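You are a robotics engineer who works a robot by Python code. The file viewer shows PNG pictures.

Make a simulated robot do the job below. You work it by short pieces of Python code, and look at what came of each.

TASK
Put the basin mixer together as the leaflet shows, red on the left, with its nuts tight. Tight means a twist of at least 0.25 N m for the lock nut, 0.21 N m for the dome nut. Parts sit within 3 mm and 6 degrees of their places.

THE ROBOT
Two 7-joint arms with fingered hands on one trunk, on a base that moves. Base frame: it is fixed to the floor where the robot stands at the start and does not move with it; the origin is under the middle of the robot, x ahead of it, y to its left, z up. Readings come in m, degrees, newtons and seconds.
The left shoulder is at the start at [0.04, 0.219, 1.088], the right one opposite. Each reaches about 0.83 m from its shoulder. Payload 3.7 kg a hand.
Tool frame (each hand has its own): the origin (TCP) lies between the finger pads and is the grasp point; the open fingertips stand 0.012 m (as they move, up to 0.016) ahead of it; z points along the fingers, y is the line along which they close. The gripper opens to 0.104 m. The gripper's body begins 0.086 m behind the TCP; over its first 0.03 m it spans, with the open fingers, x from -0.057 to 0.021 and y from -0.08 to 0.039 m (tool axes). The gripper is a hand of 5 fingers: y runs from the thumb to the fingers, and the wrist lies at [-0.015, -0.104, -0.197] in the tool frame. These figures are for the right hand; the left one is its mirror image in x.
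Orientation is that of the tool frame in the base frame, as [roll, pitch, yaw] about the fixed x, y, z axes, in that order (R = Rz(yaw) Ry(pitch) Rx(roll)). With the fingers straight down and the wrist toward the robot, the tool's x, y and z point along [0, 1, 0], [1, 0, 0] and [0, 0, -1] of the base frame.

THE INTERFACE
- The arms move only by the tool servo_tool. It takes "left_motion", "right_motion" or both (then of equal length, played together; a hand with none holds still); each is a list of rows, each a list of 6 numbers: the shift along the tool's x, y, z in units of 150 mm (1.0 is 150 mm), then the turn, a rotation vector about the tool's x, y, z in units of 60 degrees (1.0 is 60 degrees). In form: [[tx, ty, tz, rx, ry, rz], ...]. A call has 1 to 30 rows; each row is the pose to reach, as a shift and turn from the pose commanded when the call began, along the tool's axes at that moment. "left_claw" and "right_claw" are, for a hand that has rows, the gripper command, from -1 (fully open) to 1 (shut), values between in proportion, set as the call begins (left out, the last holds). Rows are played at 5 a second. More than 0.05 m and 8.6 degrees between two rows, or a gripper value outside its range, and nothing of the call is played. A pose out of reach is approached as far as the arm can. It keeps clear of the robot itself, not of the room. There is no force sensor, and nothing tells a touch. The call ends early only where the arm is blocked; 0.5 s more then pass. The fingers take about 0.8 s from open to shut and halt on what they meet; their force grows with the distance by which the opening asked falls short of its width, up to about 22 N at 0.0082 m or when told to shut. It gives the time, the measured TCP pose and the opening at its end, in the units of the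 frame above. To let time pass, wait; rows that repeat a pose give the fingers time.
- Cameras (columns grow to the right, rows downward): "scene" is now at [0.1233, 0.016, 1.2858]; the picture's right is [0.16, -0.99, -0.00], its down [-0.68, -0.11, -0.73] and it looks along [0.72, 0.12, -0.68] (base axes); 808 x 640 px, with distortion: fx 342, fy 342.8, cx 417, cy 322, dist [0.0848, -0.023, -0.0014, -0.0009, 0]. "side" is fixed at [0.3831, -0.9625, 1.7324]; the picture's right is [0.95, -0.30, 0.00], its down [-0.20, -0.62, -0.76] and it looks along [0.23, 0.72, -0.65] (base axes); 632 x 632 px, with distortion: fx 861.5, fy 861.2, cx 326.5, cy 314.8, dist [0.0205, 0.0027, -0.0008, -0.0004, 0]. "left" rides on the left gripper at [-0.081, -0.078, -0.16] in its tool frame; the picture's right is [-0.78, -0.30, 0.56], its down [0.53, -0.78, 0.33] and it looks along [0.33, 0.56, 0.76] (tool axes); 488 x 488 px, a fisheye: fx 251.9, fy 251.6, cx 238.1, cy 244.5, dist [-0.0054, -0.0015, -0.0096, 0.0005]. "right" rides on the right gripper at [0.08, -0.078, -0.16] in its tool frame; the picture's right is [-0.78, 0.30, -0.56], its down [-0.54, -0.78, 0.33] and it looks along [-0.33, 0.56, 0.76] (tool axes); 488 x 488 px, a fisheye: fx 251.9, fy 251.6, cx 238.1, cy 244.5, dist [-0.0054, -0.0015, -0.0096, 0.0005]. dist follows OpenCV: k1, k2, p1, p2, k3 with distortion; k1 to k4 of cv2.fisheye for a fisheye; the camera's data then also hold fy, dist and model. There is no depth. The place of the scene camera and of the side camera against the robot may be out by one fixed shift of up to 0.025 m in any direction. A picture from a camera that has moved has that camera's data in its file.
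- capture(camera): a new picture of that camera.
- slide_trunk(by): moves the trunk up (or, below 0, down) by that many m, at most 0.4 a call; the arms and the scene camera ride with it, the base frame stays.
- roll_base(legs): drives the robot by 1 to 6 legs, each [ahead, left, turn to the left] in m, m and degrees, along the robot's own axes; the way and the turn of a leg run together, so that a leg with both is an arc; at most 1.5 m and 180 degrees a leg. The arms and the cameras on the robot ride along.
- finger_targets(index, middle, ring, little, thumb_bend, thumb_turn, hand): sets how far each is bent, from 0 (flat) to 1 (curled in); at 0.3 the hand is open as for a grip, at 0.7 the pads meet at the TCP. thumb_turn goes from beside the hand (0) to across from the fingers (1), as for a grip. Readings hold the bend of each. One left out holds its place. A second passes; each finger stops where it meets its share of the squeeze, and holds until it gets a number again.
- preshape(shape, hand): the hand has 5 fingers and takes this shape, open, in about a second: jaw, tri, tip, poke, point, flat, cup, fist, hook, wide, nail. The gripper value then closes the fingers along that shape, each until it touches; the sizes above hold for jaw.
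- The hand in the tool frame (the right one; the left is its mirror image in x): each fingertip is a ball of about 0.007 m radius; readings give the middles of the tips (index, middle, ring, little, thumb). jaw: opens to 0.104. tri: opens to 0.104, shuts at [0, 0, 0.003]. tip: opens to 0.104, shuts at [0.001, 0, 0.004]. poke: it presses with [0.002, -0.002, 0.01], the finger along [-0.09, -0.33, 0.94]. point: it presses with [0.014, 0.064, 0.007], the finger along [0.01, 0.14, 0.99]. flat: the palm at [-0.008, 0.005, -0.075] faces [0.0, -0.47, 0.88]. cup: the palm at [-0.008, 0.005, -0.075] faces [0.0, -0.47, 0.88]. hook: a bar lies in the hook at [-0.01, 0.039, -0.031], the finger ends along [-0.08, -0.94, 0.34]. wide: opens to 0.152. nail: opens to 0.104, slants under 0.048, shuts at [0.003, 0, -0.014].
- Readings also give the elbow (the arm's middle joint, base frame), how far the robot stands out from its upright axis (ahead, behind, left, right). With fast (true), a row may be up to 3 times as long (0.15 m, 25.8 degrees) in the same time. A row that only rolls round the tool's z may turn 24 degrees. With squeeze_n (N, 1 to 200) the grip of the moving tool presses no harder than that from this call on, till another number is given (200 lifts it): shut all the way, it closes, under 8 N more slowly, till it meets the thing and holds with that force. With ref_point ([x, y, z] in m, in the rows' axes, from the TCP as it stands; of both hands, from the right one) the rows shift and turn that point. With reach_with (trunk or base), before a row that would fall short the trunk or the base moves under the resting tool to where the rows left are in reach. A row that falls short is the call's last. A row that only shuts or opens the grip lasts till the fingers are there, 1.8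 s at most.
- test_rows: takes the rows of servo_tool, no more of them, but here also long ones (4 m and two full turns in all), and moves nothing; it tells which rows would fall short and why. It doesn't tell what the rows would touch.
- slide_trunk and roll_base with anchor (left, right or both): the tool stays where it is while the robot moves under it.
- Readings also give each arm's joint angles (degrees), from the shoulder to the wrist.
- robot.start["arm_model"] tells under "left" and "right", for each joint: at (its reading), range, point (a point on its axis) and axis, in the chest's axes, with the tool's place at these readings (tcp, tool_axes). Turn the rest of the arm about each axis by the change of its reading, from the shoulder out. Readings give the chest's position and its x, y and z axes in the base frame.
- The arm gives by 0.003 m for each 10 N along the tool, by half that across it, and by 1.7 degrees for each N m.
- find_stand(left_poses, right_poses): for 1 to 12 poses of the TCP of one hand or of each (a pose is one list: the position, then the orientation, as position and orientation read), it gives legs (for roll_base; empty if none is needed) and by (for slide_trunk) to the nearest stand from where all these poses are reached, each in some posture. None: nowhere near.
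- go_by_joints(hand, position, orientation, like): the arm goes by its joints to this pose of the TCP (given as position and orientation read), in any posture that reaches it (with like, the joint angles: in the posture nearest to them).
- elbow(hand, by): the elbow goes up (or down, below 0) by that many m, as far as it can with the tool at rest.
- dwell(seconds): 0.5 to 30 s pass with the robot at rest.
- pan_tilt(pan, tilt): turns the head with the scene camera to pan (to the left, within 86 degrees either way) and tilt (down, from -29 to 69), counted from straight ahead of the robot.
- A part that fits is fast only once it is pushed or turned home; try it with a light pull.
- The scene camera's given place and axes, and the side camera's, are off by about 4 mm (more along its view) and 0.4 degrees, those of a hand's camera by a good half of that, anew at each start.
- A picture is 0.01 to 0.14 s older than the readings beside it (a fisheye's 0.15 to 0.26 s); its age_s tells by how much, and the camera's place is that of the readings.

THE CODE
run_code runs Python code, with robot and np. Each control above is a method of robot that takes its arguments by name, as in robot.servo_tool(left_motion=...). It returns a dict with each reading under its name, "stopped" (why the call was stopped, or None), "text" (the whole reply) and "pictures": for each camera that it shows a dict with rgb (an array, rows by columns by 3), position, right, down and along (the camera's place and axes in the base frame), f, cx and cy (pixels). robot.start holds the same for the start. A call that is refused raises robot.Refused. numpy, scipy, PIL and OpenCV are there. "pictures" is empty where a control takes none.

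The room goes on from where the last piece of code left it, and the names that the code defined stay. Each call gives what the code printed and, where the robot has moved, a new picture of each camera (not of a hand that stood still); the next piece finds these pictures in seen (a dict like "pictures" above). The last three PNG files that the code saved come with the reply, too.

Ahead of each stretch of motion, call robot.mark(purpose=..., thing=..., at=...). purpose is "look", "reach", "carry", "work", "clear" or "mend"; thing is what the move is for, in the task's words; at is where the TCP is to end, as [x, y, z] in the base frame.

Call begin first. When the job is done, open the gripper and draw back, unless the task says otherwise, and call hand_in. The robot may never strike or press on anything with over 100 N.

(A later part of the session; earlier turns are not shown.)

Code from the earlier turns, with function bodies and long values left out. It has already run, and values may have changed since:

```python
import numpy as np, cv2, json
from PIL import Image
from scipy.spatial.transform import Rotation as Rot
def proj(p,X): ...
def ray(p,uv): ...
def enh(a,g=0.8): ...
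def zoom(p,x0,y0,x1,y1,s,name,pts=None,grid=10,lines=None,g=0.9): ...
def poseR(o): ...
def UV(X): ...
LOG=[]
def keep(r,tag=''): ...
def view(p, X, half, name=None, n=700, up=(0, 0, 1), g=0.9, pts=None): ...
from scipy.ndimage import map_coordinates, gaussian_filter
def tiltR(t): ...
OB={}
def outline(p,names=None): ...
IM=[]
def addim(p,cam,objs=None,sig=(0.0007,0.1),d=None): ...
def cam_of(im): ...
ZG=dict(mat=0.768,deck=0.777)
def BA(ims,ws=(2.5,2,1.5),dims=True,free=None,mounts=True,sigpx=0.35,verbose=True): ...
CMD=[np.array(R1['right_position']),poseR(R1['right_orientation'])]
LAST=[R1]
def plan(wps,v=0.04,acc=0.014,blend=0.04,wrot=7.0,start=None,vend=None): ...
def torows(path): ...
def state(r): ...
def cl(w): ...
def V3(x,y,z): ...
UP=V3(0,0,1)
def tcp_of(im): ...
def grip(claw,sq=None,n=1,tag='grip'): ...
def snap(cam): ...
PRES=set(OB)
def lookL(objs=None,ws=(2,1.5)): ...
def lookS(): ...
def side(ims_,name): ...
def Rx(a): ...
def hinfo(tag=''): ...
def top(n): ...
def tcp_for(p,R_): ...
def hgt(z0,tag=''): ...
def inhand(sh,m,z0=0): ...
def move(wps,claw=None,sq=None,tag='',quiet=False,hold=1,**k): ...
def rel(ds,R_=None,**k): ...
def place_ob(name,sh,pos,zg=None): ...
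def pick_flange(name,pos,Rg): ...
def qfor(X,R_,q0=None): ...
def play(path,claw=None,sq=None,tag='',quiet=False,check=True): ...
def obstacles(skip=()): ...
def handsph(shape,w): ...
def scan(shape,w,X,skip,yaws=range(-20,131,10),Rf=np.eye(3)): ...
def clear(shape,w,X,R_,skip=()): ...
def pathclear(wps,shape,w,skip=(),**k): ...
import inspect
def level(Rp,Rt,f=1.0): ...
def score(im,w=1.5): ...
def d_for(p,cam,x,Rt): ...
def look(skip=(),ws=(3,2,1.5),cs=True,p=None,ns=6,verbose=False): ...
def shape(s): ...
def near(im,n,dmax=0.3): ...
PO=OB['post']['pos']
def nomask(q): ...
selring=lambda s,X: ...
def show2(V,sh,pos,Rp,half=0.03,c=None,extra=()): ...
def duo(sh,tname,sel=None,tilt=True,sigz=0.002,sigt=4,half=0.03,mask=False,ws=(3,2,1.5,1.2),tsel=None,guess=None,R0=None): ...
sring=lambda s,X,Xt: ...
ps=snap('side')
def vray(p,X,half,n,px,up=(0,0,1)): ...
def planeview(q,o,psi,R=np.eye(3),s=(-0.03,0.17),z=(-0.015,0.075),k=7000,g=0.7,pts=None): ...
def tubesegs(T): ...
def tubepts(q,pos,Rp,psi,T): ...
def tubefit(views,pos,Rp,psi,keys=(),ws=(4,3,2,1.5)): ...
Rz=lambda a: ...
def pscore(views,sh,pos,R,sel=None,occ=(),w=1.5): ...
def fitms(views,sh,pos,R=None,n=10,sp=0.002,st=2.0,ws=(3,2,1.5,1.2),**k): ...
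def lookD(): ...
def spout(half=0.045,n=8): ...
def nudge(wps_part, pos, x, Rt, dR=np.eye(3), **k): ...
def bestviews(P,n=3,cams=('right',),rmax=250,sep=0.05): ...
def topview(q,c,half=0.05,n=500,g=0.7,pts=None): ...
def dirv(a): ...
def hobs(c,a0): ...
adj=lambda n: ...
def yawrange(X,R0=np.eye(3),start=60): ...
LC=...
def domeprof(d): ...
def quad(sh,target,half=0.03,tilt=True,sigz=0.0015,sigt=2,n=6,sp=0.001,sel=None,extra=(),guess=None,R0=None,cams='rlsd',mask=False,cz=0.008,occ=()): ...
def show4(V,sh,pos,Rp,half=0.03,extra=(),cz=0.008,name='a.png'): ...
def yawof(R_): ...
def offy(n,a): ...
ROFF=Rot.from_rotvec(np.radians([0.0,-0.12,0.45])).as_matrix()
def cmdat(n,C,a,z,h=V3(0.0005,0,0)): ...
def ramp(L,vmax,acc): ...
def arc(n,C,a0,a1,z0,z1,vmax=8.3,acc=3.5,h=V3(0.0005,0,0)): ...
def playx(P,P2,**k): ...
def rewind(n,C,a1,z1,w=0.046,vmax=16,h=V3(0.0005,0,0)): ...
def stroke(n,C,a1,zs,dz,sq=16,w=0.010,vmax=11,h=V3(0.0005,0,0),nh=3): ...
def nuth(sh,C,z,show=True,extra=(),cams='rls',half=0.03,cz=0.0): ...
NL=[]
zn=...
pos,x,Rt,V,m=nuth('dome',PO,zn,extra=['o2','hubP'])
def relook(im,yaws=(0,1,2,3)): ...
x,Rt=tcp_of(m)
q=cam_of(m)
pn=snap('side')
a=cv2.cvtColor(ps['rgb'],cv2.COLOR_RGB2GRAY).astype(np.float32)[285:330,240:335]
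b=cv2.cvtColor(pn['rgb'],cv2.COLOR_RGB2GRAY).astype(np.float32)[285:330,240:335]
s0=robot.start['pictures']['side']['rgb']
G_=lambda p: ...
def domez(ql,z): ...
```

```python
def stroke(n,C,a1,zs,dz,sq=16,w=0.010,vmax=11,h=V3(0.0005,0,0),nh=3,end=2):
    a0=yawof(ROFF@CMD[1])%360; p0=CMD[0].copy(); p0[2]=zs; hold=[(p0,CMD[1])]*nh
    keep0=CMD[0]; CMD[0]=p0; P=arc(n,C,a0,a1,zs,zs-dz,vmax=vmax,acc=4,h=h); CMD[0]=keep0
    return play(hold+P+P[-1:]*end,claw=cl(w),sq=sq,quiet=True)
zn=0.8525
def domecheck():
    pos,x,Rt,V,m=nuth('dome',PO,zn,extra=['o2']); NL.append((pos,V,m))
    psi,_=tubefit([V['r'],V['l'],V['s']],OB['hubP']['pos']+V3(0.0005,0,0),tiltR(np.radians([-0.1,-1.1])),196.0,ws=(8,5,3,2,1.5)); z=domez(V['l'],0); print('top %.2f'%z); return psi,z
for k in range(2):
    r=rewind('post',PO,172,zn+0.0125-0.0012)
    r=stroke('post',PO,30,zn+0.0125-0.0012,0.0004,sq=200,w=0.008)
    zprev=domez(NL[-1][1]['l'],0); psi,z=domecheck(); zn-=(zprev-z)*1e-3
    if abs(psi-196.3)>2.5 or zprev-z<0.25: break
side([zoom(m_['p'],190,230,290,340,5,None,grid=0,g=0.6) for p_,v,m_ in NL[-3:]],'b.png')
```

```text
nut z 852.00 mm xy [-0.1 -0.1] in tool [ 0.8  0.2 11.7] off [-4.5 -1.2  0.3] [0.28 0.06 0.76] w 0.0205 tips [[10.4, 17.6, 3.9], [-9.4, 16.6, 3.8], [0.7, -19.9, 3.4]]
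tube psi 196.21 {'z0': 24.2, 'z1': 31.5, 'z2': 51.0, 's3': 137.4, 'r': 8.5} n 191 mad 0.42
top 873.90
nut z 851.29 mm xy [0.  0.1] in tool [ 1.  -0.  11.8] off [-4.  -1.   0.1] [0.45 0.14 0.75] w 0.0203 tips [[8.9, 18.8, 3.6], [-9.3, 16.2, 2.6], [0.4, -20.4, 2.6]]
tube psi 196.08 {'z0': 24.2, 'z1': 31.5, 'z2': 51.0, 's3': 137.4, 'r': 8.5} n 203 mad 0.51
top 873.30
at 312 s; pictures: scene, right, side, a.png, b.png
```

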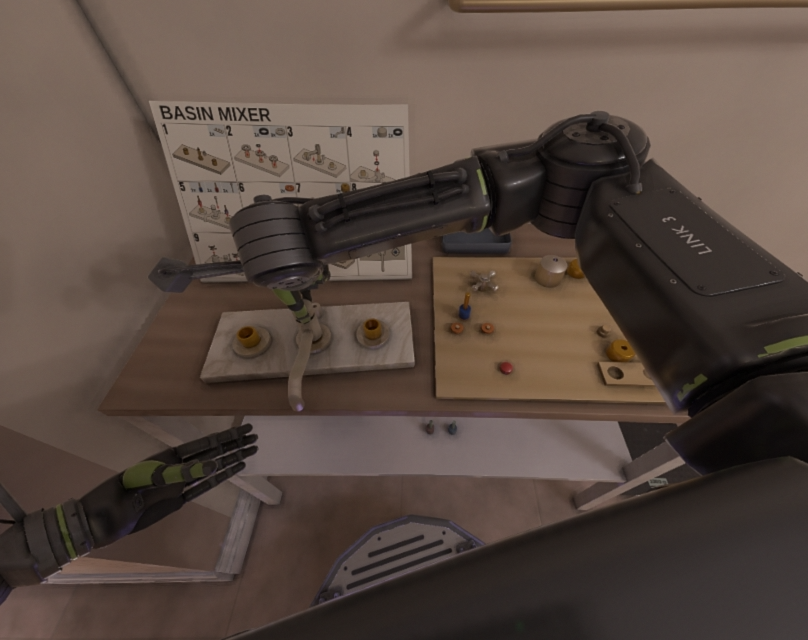

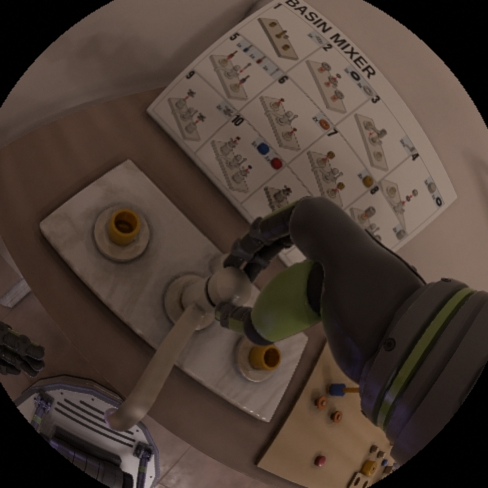

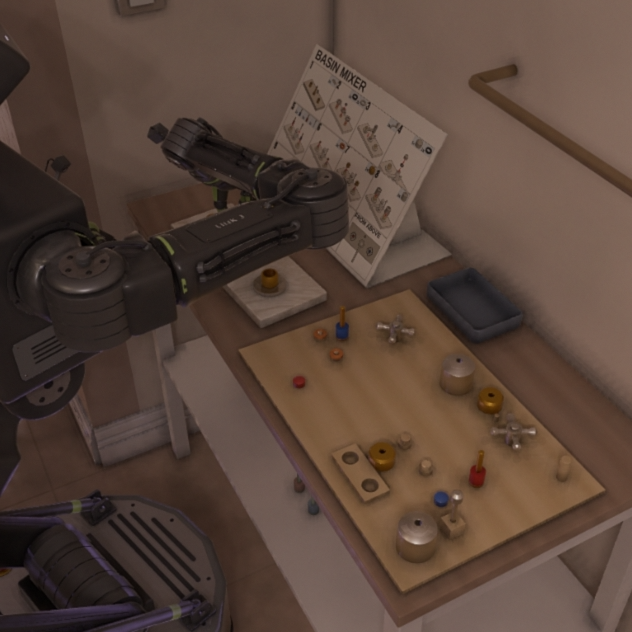

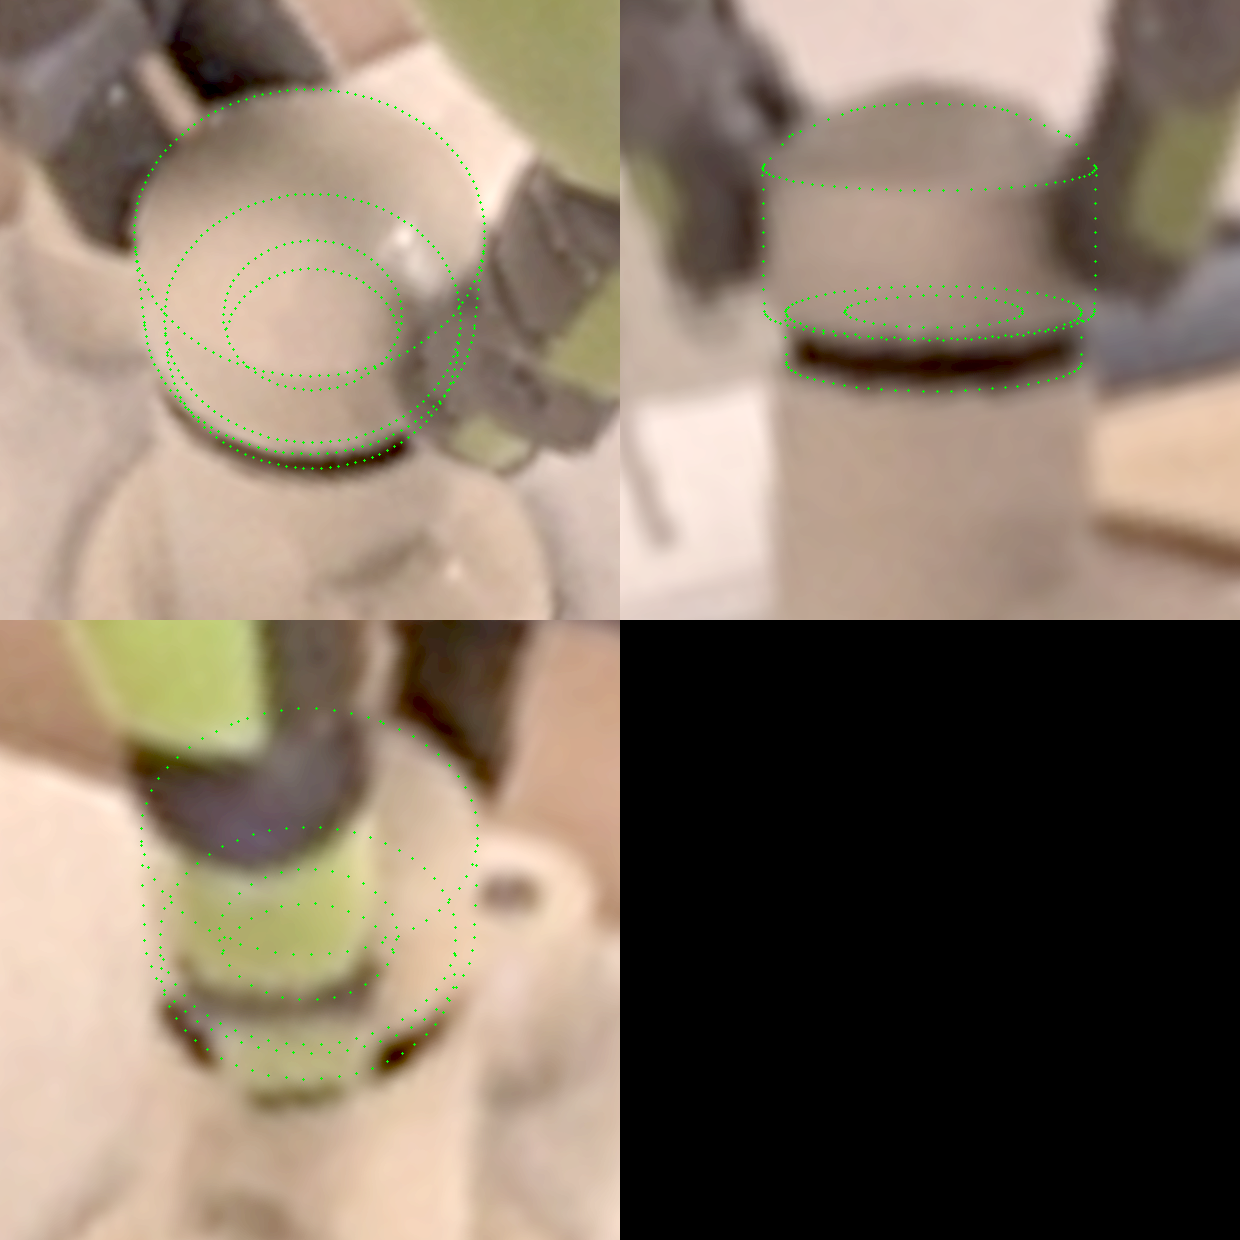

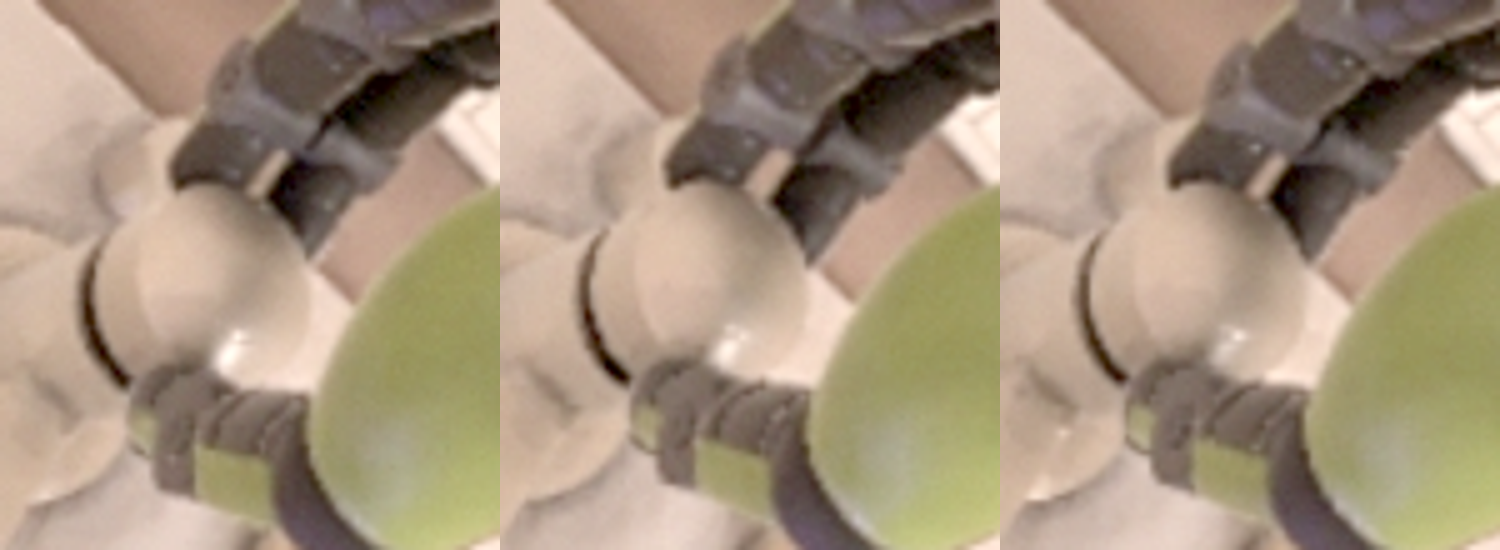

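```python
r=rewind('post',PO,172,zn+0.0125-0.0008)
r=stroke('post',PO,30,zn+0.0125-0.0008,0.0003,sq=200,w=0.008,vmax=8.3)
zprev=z; psi,z=domecheck(); zn-=(zprev-z)*1e-3; state(r)
side([zoom(m_['p'],190,230,290,340,7,None,grid=0,g=0.6) for p_,v,m_ in NL[-2:]],'b.png')
```

```text
nut z 850.93 mm xy [-0.  0.] in tool [ 0.9 -0.6 12.3] off [-3.7 -0.7  0.3] [ 0.14 -0.29  0.47] w 0.0184 tips [[9.9, 17.3, 4.9], [-8.0, 16.1, 4.0], [-0.7, -21.5, 3.3]]
tube psi 193.35 {'z0': 24.2, 'z1': 31.5, 'z2': 51.0, 's3': 137.4, 'r': 8.5} n 209 mad 0.28
top 872.94
t 321.4 pos [0.6058, 0.2772, 0.864] read-cmd mm [-3.  -2.1  1.1] deg [ 0.19 -0.24  0.35] w 0.0184 q [93.0, 10.1, -97.9, 101.8, 53.8, -82.8, 93.8] elb [0.6445, -0.0541, 1.1028]
  tips [[9.9, 17.3, 4.9], [-8.0, 16.1, 4.0], [-25.4, -5.6, -65.7], [-37.1, -4.6, -70.6], [-0.7, -21.5, 3.3]] bend [0.61, 0.63, 1.0, 1.0, 0.6, 1.0]
at 321 s; pictures: scene, side, a.png, b.png
```

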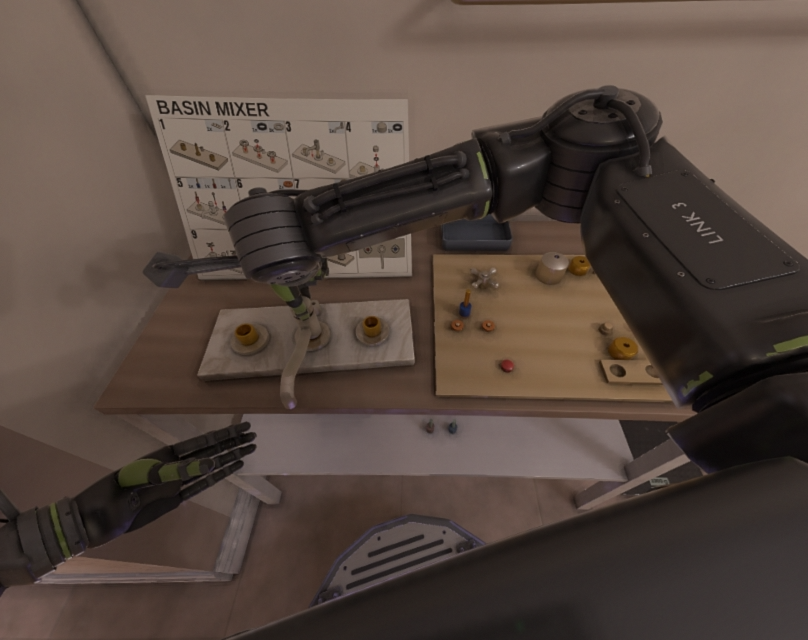

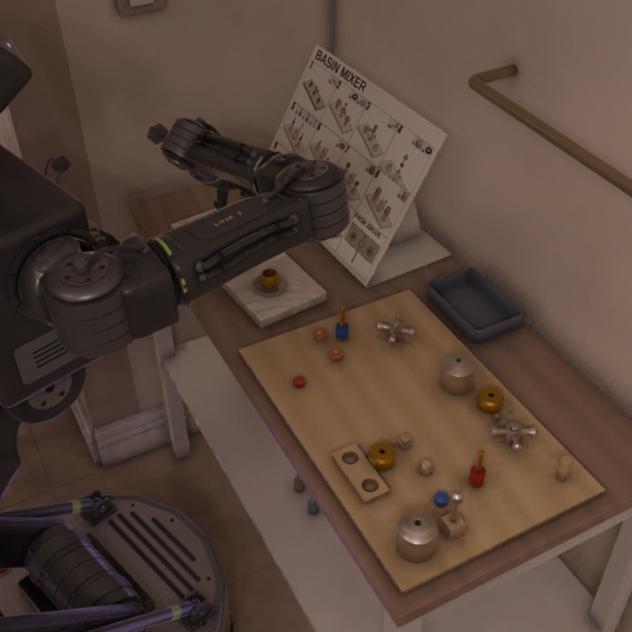

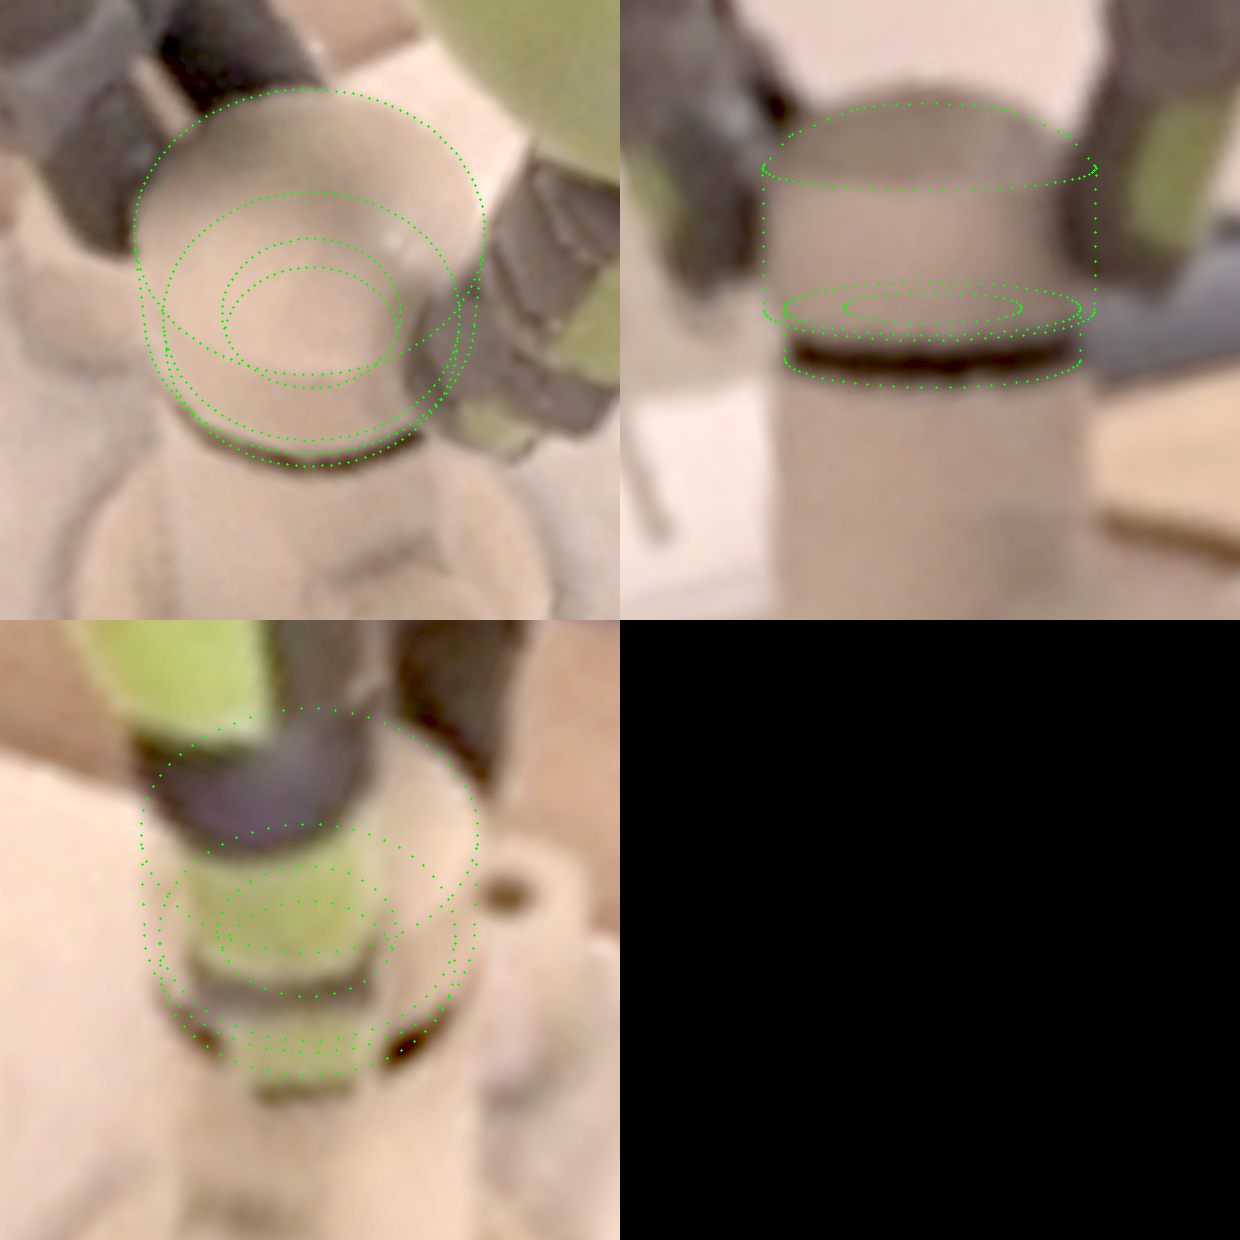

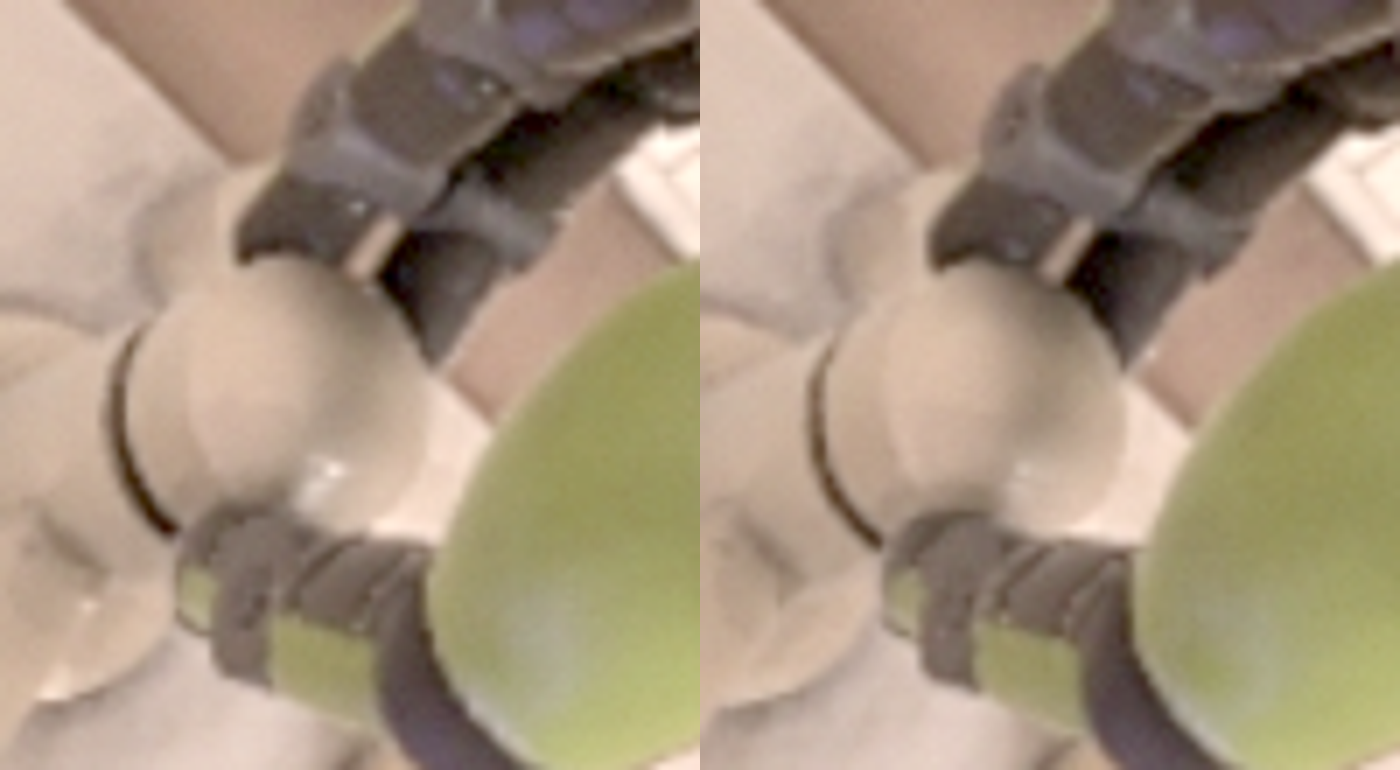

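```python
LP=np.array([X for X,e in LC]); LN=np.linalg.svd(LP-LP.mean(0))[2][2]
def scene3d(q,uv):
    d=ray(q,uv); o=q['position']; X=np.full((len(uv),3),np.nan)
    t=((LP.mean(0)-o)@LN)/(d@LN); Y=o+d*t[:,None]; U=UV(Y); ok=(t>0)&(U[:,2]>0.765)&(U[:,2]<1.015)&(U[:,1]>0.005)&(U[:,1]<0.415); X[ok]=Y[ok]
    for z,cond in ((ZG['deck'],lambda Y:(np.abs((Y-OB['deck']['pos'])@dirv(16.55))<0.07)&(np.abs((Y-OB['deck']['pos'])@dirv(106.55))<0.173)),(ZG['mat'],lambda Y:(UV(Y)[:,0]>0.52)&(UV(Y)[:,0]<0.95)&(UV(Y)[:,1]<0.0))):
        t=(z-o[2])/d[:,2]; Y=o+d*t[:,None]; k=(t>0)&cond(Y)&np.isnan(X[:,0]); X[k]=Y[k]
    return X
from scipy.optimize import least_squares
def relmotion(ma,mb):
    qa=cam_of(ma); ga,gb=[cv2.cvtColor(k['p']['rgb'],cv2.COLOR_RGB2GRAY) for k in(ma,mb)]
    gb=np.clip(gb*(ga.mean()/gb.mean()),0,255).astype(np.uint8)
    mk=~(cv2.dilate((ma['p']['mask']|mb['p']['mask']).astype(np.uint8),np.ones((17,17),np.uint8))>0); yy,xx=np.mgrid[:488,:488]; mk&=np.hypot(xx-238,yy-244)<255
    P=cv2.goodFeaturesToTrack(ga,400,0.01,7,mask=mk.astype(np.uint8),blockSize=5); P2,st,er=cv2.calcOpticalFlowPyrLK(ga,gb,P,None,winSize=(13,13),maxLevel=2)
    P,P2=P[:,0].astype(float),P2[:,0].astype(float); X=scene3d(qa,P); ok=(st[:,0]==1)&~np.isnan(X[:,0]); X,P2=X[ok],P2[ok]
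    x0,R0=tcp_of(ma)
    def f(v):
        Ri=Rot.from_rotvec(v[3:]).as_matrix().T; return (proj(qa,(X-x0-v[:3])@Ri.T+x0)-P2).ravel()
    s=least_squares(f,np.zeros(6),loss='cauchy',f_scale=0.15,x_scale=[1e-3]*3+[1e-2]*3)
    sd=np.sqrt(np.diag(np.linalg.inv(s.jac.T@s.jac)))*0.1
    print('n',ok.sum(),'shift mm',(s.x[:3]*1e3).round(2),'turn deg',np.degrees(s.x[3:]).round(3),'sd',np.degrees(sd[3:]).round(3),'mad',np.median(np.abs(s.fun)).round(2)); return s.x
ma=NL[-1][2]
r=grip(cl(0.046),n=3)
mb=look(); v=relmotion(ma,mb); print('twist N m',-np.degrees(v[5])/1.7)
```

```text
t 323.0 pos [0.6051, 0.2788, 0.8658] read-cmd mm [-3.7 -0.5  2.9] deg [ 0.14 -0.16  0.55] w 0.0468 q [93.1, 10.0, -97.8, 101.7, 54.0, -82.7, 93.6] elb [0.6414, -0.0515, 1.1026]
  tips [[8.2, 29.6, 3.8], [-7.2, 30.6, 3.8], [-25.6, -6.8, -56.3], [-37.2, -7.9, -62.1], [0.0, -31.4, 3.1]] bend [0.52, 0.52, 0.95, 0.97, 0.51, 1.0]
n 232 shift mm [-0.84  0.97  1.16] turn deg [-0.034  0.11   0.161] sd [0.006 0.013 0.007] mad 0.04
twist N m -0.09464619204830498
at 323 s; pictures: scene, right, side
```

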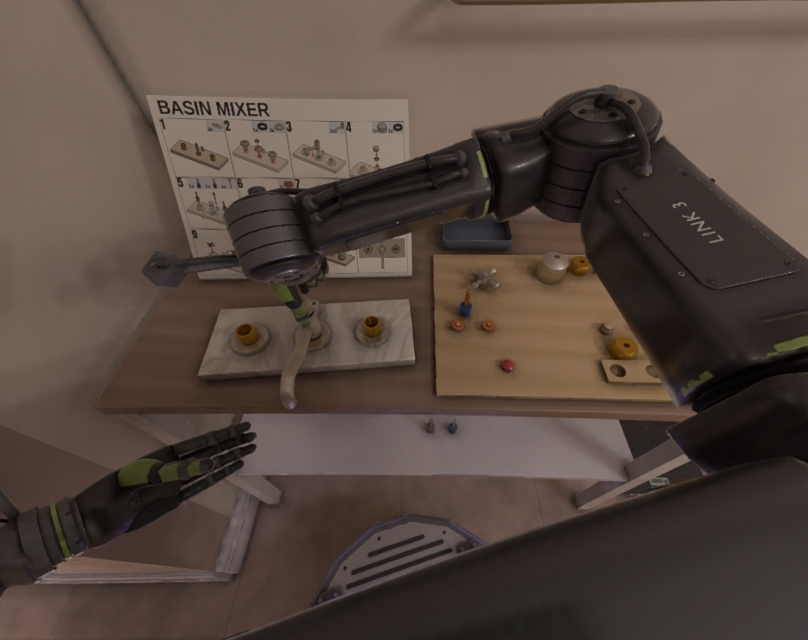

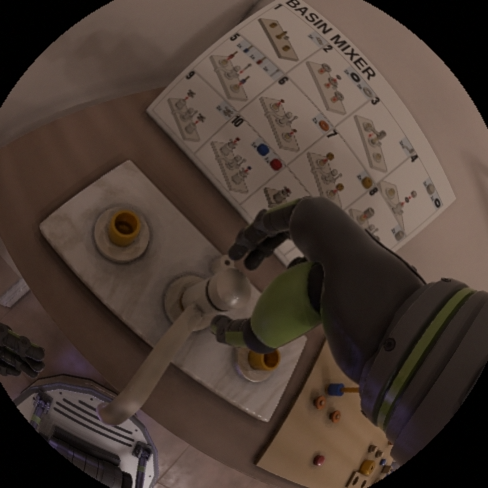

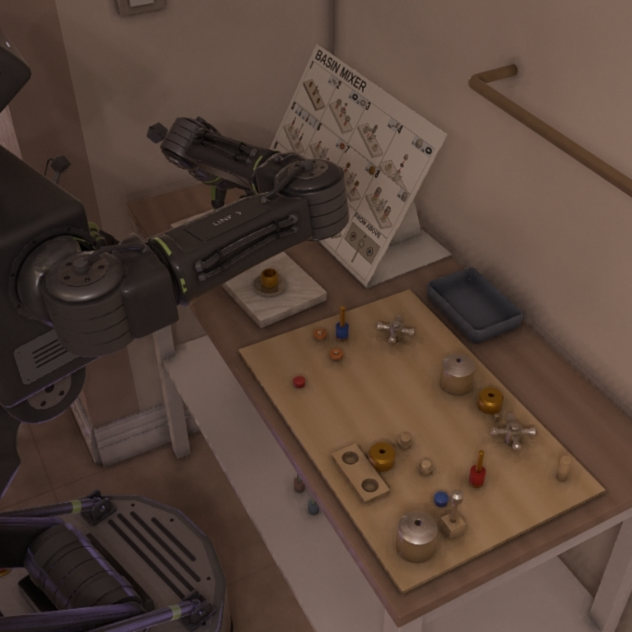

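```python
def rewind2(n,C,a1,z1,vmax=16,h=V3(0.0005,0,0)):
    a0=yawof(ROFF@CMD[1])%360; P=arc(n,C,a0,a1,CMD[0][2],z1,vmax=vmax,acc=5.5,h=h); return play(P+P[-1:],quiet=True)
zc=zn+0.0125-0.0010
r=rewind2('post',PO,115,zc)
r=grip(cl(0.008),200,n=4); m0=look()
r=stroke('post',PO,85,zc,0.0,sq=200,w=0.008,vmax=6,nh=0)
psi,z=domecheck(); state(r)
side([zoom(m_['p'],190,230,290,340,7,None,grid=0,g=0.6) for m_ in (m0,NL[-1][2])],'b.png')
def fingershift(ma,mb):
    out=[]
    for nm,(u0,v0,u1,v1) in dict(index=(232,238,252,258),middle=(250,250,268,268),thumb=(217,311,240,330),palm=(296,205,340,250)).items():
        a,b=[cv2.cvtColor(k['p']['rgb'],cv2.COLOR_RGB2GRAY).astype(np.float32) for k in(ma,mb)]
        T=a[v0:v1,u0:u1]; W=np.float32([[1,0,8],[0,1,8]]); S=b[v0-8:v1+8,u0-8:u1+8]
        c=cv2.matchTemplate(S,T,cv2.TM_CCOEFF_NORMED); j,i=np.unravel_index(c.argmax(),c.shape); W[:,2]=(i,j)
        try: cc,W=cv2.findTransformECC(T,S,W,cv2.MOTION_TRANSLATION,(3,50,1e-5),None,1); out.append((nm,(W[:,2]-8).round(2).tolist(),round(cc,2)))
        except cv2.error: out.append((nm,None))
    print([(o[0],np.round(o[1],2).tolist() if o[1] else None,o[-1]) for o in out])
fingershift(m0,NL[-1][2]); fingershift(NL[-3][2],NL[-2][2]); fingershift(NL[-4][2],NL[-3][2])
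```

```text
t 326.6 pos [0.6039, 0.2797, 0.8636] read-cmd mm [-4.3 -1.1  0.9] deg [0.06 0.24 0.15] w 0.0253 q [87.9, 19.5, -91.0, 85.2, 104.5, -54.1, -27.3] elb [0.6569, -0.1039, 1.0702]
  tips [[8.9, 18.5, 4.5], [-9.1, 17.3, 3.8], [-24.8, -7.3, -63.3], [-36.5, -6.9, -68.5], [-0.2, -21.2, 2.1]] bend [0.61, 0.63, 1.0, 1.0, 0.59, 1.0]
nut z 850.54 mm xy [0.3 0.3] in tool [-0.7 -0.1 12. ] off [-4.6 -0.5 -0.1] [0.14 0.13 0.68] w 0.0221 tips [[8.4, 17.8, 3.1], [-9.1, 17.3, 3.8], [-0.3, -20.9, 2.8]]
tube psi 190.89 {'z0': 24.2, 'z1': 31.5, 'z2': 51.0, 's3': 137.4, 'r': 8.5} n 191 mad 0.29
top 872.69
t 328.6 pos [0.604, 0.2794, 0.8635] read-cmd mm [-4.5 -0.8  0.8] deg [0.33 0.25 0.55] w 0.0221 q [93.1, 21.5, -99.3, 98.1, 76.9, -46.4, 25.1] elb [0.6574, -0.1151, 1.104]
  tips [[8.4, 17.8, 3.1], [-9.1, 17.3, 3.8], [-25.2, -3.6, -66.2], [-36.9, -5.8, -71.5], [-0.3, -20.9, 2.8]] bend [0.61, 0.63, 1.0, 1.0, 0.59, 1.0]
[('index', [0.87, 0.32], 0.59), ('middle', [0.79, 1.17], 0.63), ('thumb', [0.26, -0.69], 0.92), ('palm', [-2.62, -3.04], 0.89)]
[('index', [-0.79, 0.76], 0.98), ('middle', [-0.61, 0.73], 0.95), ('thumb', [1.08, 0.53], 0.99), ('palm', [0.16, 0.12], 0.99)]
[('index', [0.83, 1.14], 0.94), ('middle', [0.19, 0.28], 0.96), ('thumb', [-0.82, 0.22], 0.99), ('palm', [0.01, -0.01], 0.99)]
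at 329 s; pictures: scene, right, side, a.png, b.png
```

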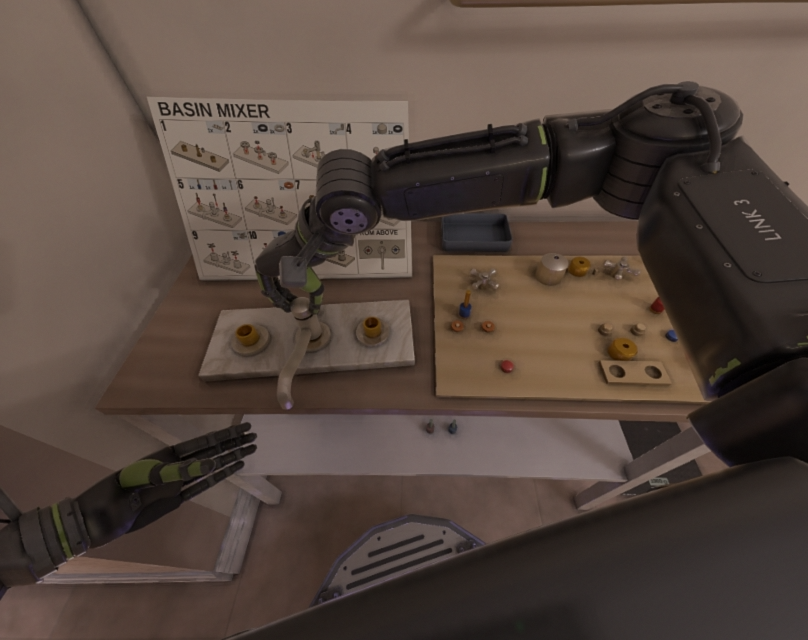

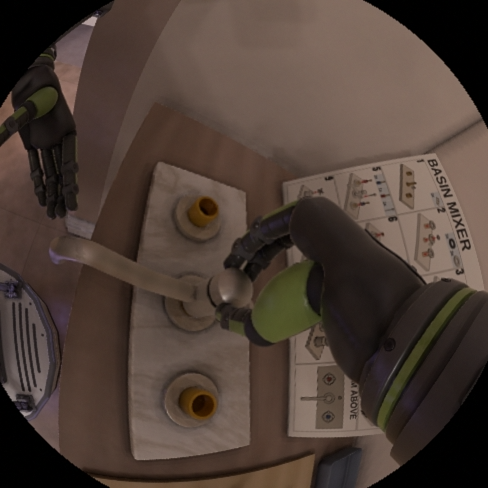

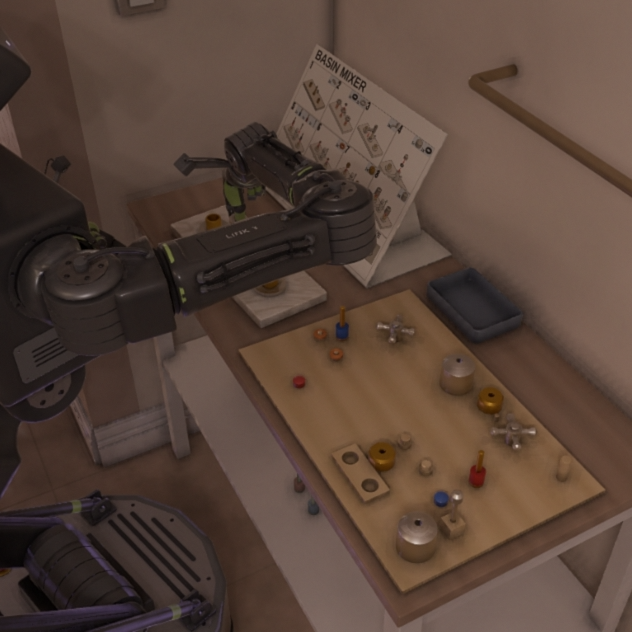

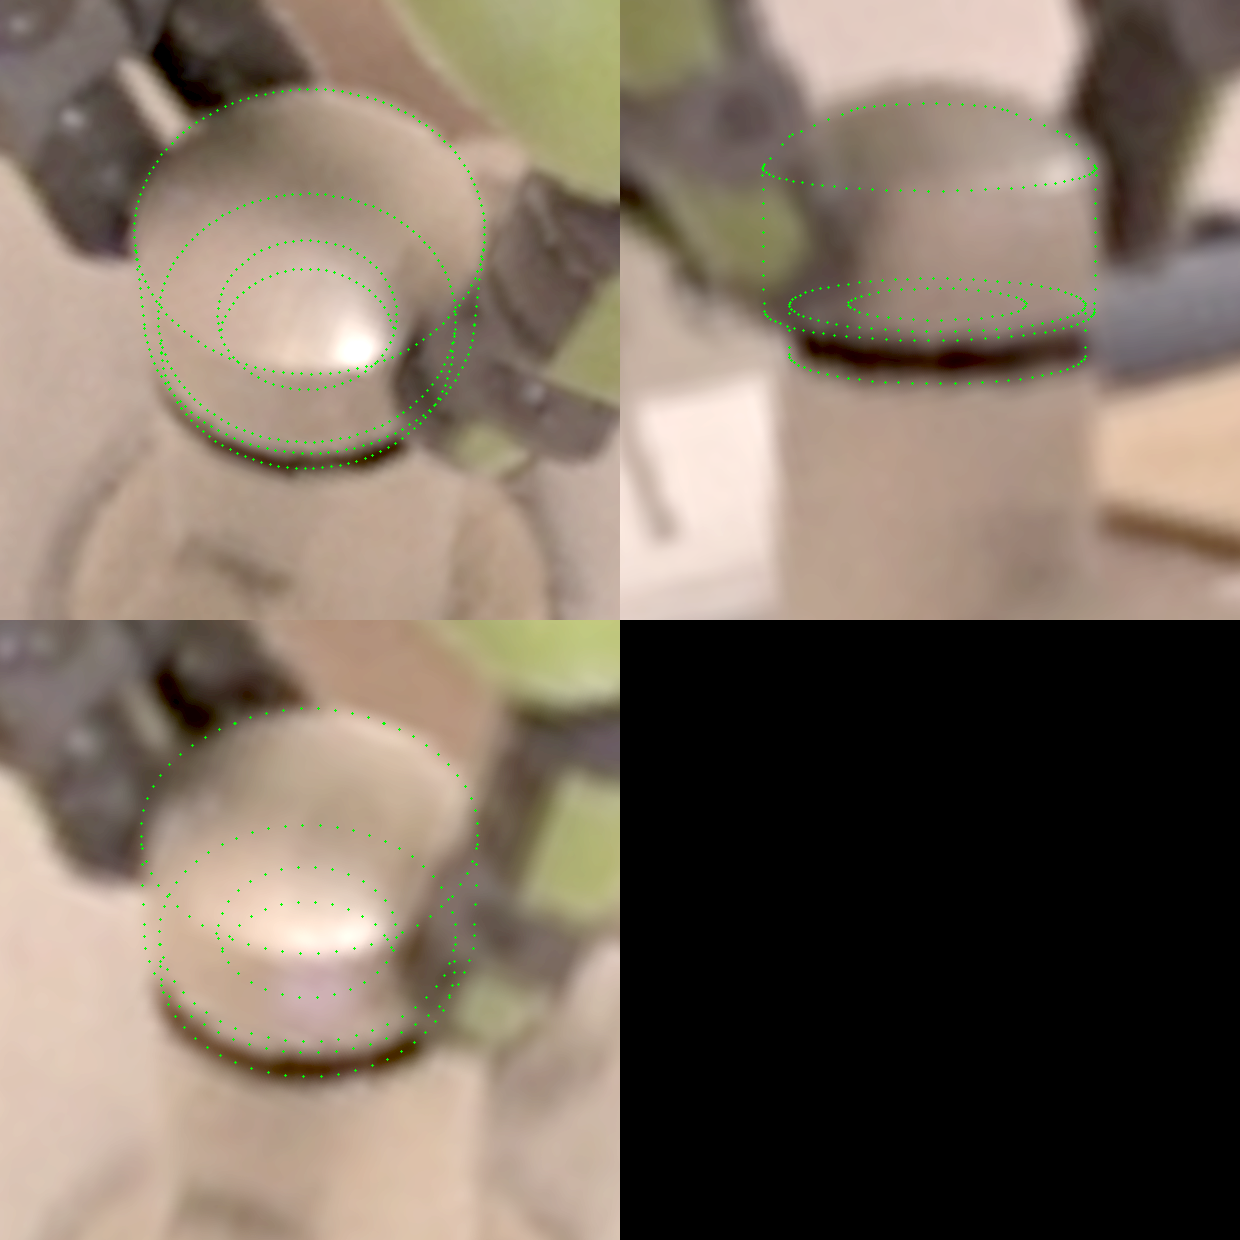

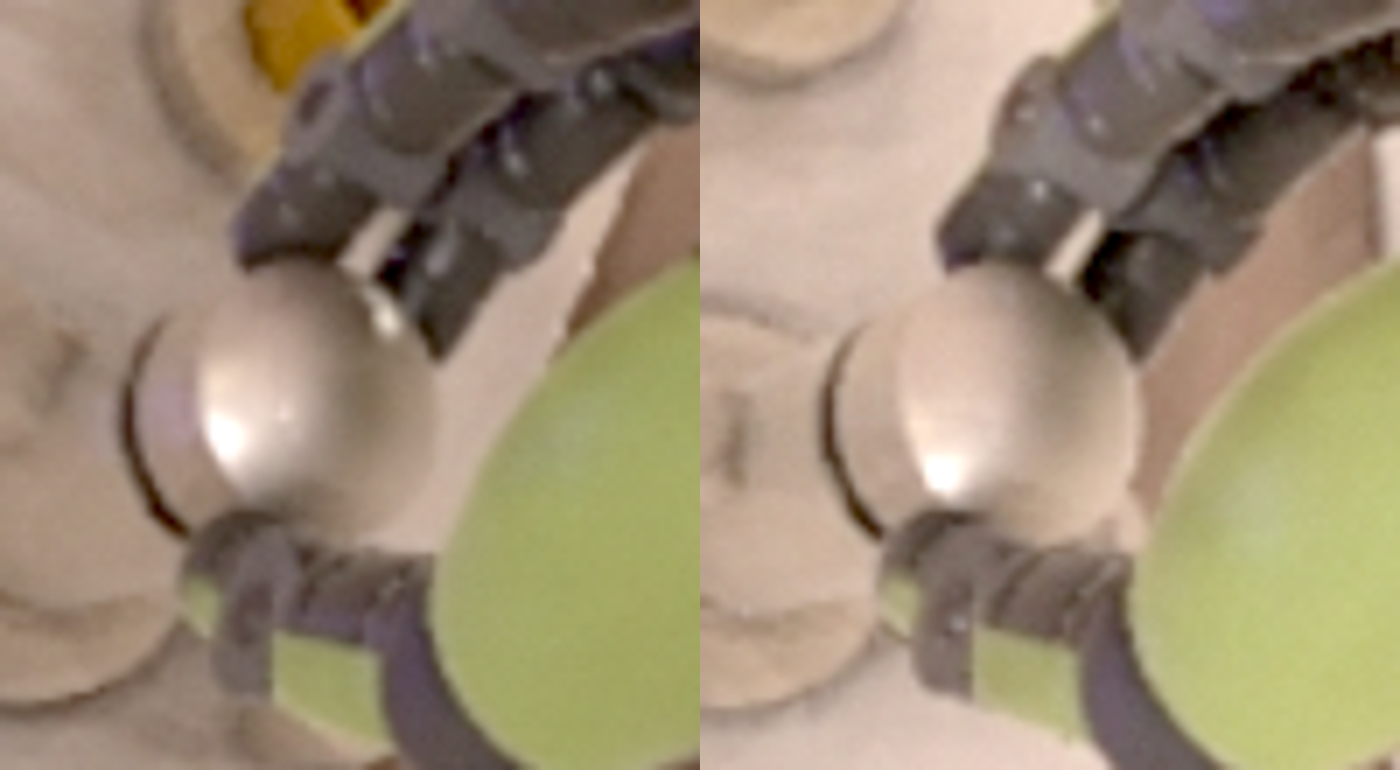

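```python
r=LAST[0]; RL=poseR(r['left_orientation']); PL=np.array(r['left_position']); print(PL,r['left_orientation'],RL.round(2))
TL=np.array(r['left_fingertips']); print(TL*1e3, r['left_bend'])
print('finger dir',RL@V3(0,0.88,0.47),'palm normal',RL@V3(0,-0.47,0.88))
Vl=cam_of(lookL()); print('cam',Vl['position'],Vl['along'])
tip=PO+dirv(196.5)*0.1374; print(tip, PO+dirv(190.9)*0.1374)
Image.fromarray(enh(Vl['rgb'],0.8)).resize((976,976),Image.BICUBIC).save('a.png')
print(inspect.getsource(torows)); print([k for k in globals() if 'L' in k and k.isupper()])
```

```text
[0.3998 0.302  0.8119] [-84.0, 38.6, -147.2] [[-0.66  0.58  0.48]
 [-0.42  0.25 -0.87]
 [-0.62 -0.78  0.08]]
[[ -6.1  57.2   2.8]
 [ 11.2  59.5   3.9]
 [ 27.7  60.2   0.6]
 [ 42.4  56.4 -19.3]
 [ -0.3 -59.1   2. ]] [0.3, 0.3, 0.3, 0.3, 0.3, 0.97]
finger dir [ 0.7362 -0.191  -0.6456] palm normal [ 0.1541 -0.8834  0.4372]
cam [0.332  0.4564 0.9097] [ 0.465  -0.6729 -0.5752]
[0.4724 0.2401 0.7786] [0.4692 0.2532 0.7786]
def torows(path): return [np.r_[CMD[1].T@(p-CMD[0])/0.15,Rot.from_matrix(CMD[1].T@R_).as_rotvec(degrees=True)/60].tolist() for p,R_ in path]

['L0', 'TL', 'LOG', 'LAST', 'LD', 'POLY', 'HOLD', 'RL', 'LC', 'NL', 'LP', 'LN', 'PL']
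at 329 s; pictures: a.png
```

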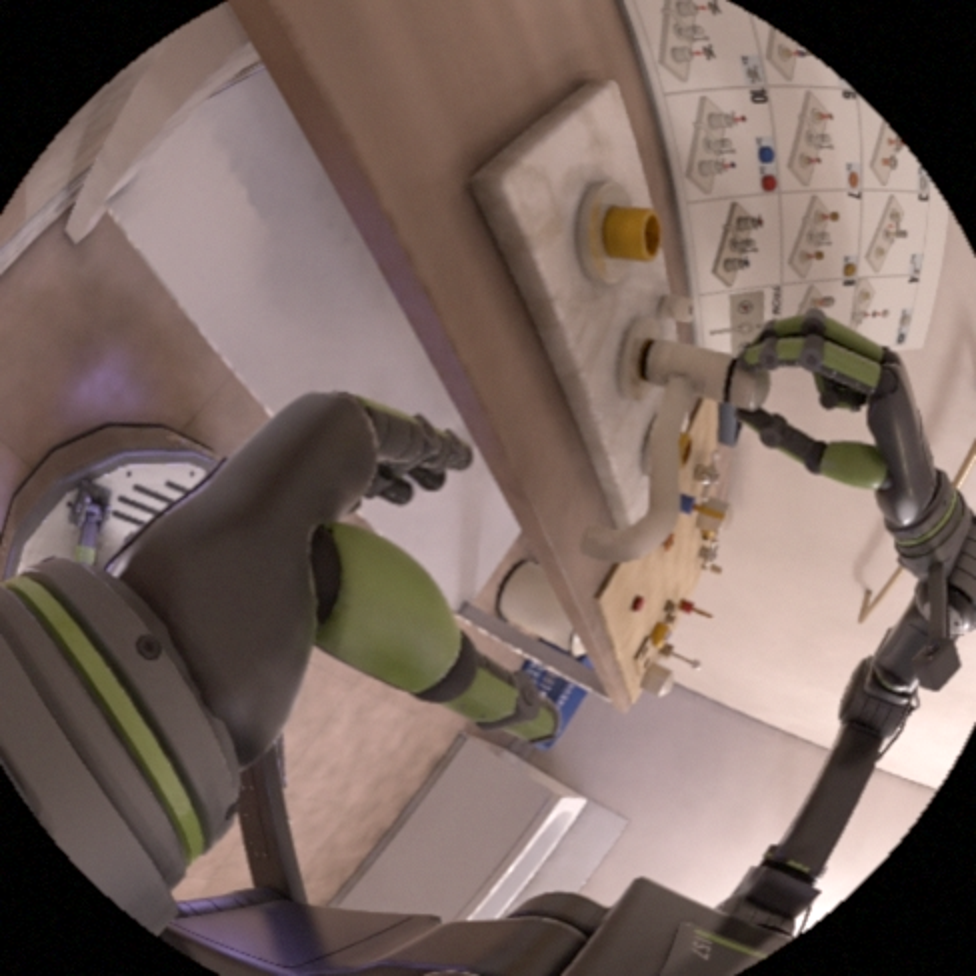

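```python
LCMD=[np.zeros(3)]; RL0=RL.copy()
def lmove(ds,v=0.02,acc=0.006,vend=None,hold=1,blend=0.02):
    path=plan([(np.asarray(d,float),np.eye(3)) for d in ds],v=v,acc=acc,vend=vend,blend=blend,start=[LCMD[0],np.eye(3)]); path+=path[-1:]*hold
    rows=[np.r_[RL0.T@(p-LCMD[0])/0.15,0,0,0].tolist() for p,_ in path]
    t=robot.test_rows(left_motion=rows); assert 'every row is in reach' in t,t['text']
    r=robot.servo_tool(left_motion=rows); LCMD[0]=path[-1][0].copy(); keep(r,'left'); r['cmd']=(CMD[0].copy(),CMD[1].copy()); LAST[0]=r
    print('left',r['left_position'],r['left_orientation'],r['stopped']); return r
nP=dirv(196.5+90); IT0=PL+RL@V3(-0.006,0.059,0.003)
tipT=PO+dirv(196.5)*0.1374; tipT[2]=0.821
LD_=tipT-nP*0.0158-IT0; print(LD_)
robot.mark(purpose='reach',thing='spout',at=[float(v) for v in PL+LD_])
r=lmove([LD_-nP*0.04,LD_-nP*0.0195])
def lookL(objs=None,ws=(3,2,1.5)):
    p=snap('left'); im=addim(p,'left',objs or [n for n in OB if n in PRES and OB[n]['pos'][1]>0.1],sig=(0.0012,0.15)); best=None
    for dx,dy in((0,0),(1,0),(-1,0),(0,1),(0,-1)):
        im['d']=np.r_[dx*0.0025,dy*0.0025,0,0,0,0]; BA([im],ws=ws,dims=False,free=[],mounts=False,verbose=False)
        s=score(im)-3*(np.sum((im['d'][:3]/0.0012)**2)+np.sum((np.degrees(im['d'][3:])/0.15)**2))/2
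        if best is None or s>best[0]: best=(s,im['d'].copy())
    im['d']=best[1]; return im
V=dict(r=cam_of(look()),l=cam_of(lookL()),s=cam_of(lookS()),d=cam_of(lookD()))
IT=np.array(r['left_position'])+poseR(r['left_orientation'])@V3(-0.006,0.059,0.003); tp_=PO+dirv(190.9)*0.1374; tp_[2]=0.821
ims=[view(V[k],(IT+tp_)/2,0.04,None,620,g=0.6,pts=np.array([IT,tp_,tp_-UP*0.011])) for k in 'rlsd']
o=Image.new('RGB',(1240,1240)); [o.paste(im,(620*(i%2),620*(i//2))) for i,im in enumerate(ims)]; o.save('a.png'); print(IT,tp_)
```

```text
[ 0.0286 -0.0613  0.051 ]
left [0.424, 0.2596, 0.8631] [-83.9, 38.6, -147.2] None
[0.4636 0.2741 0.8212] [0.4692 0.2532 0.821 ]
at 330 s; pictures: scene, left, side, a.png
```

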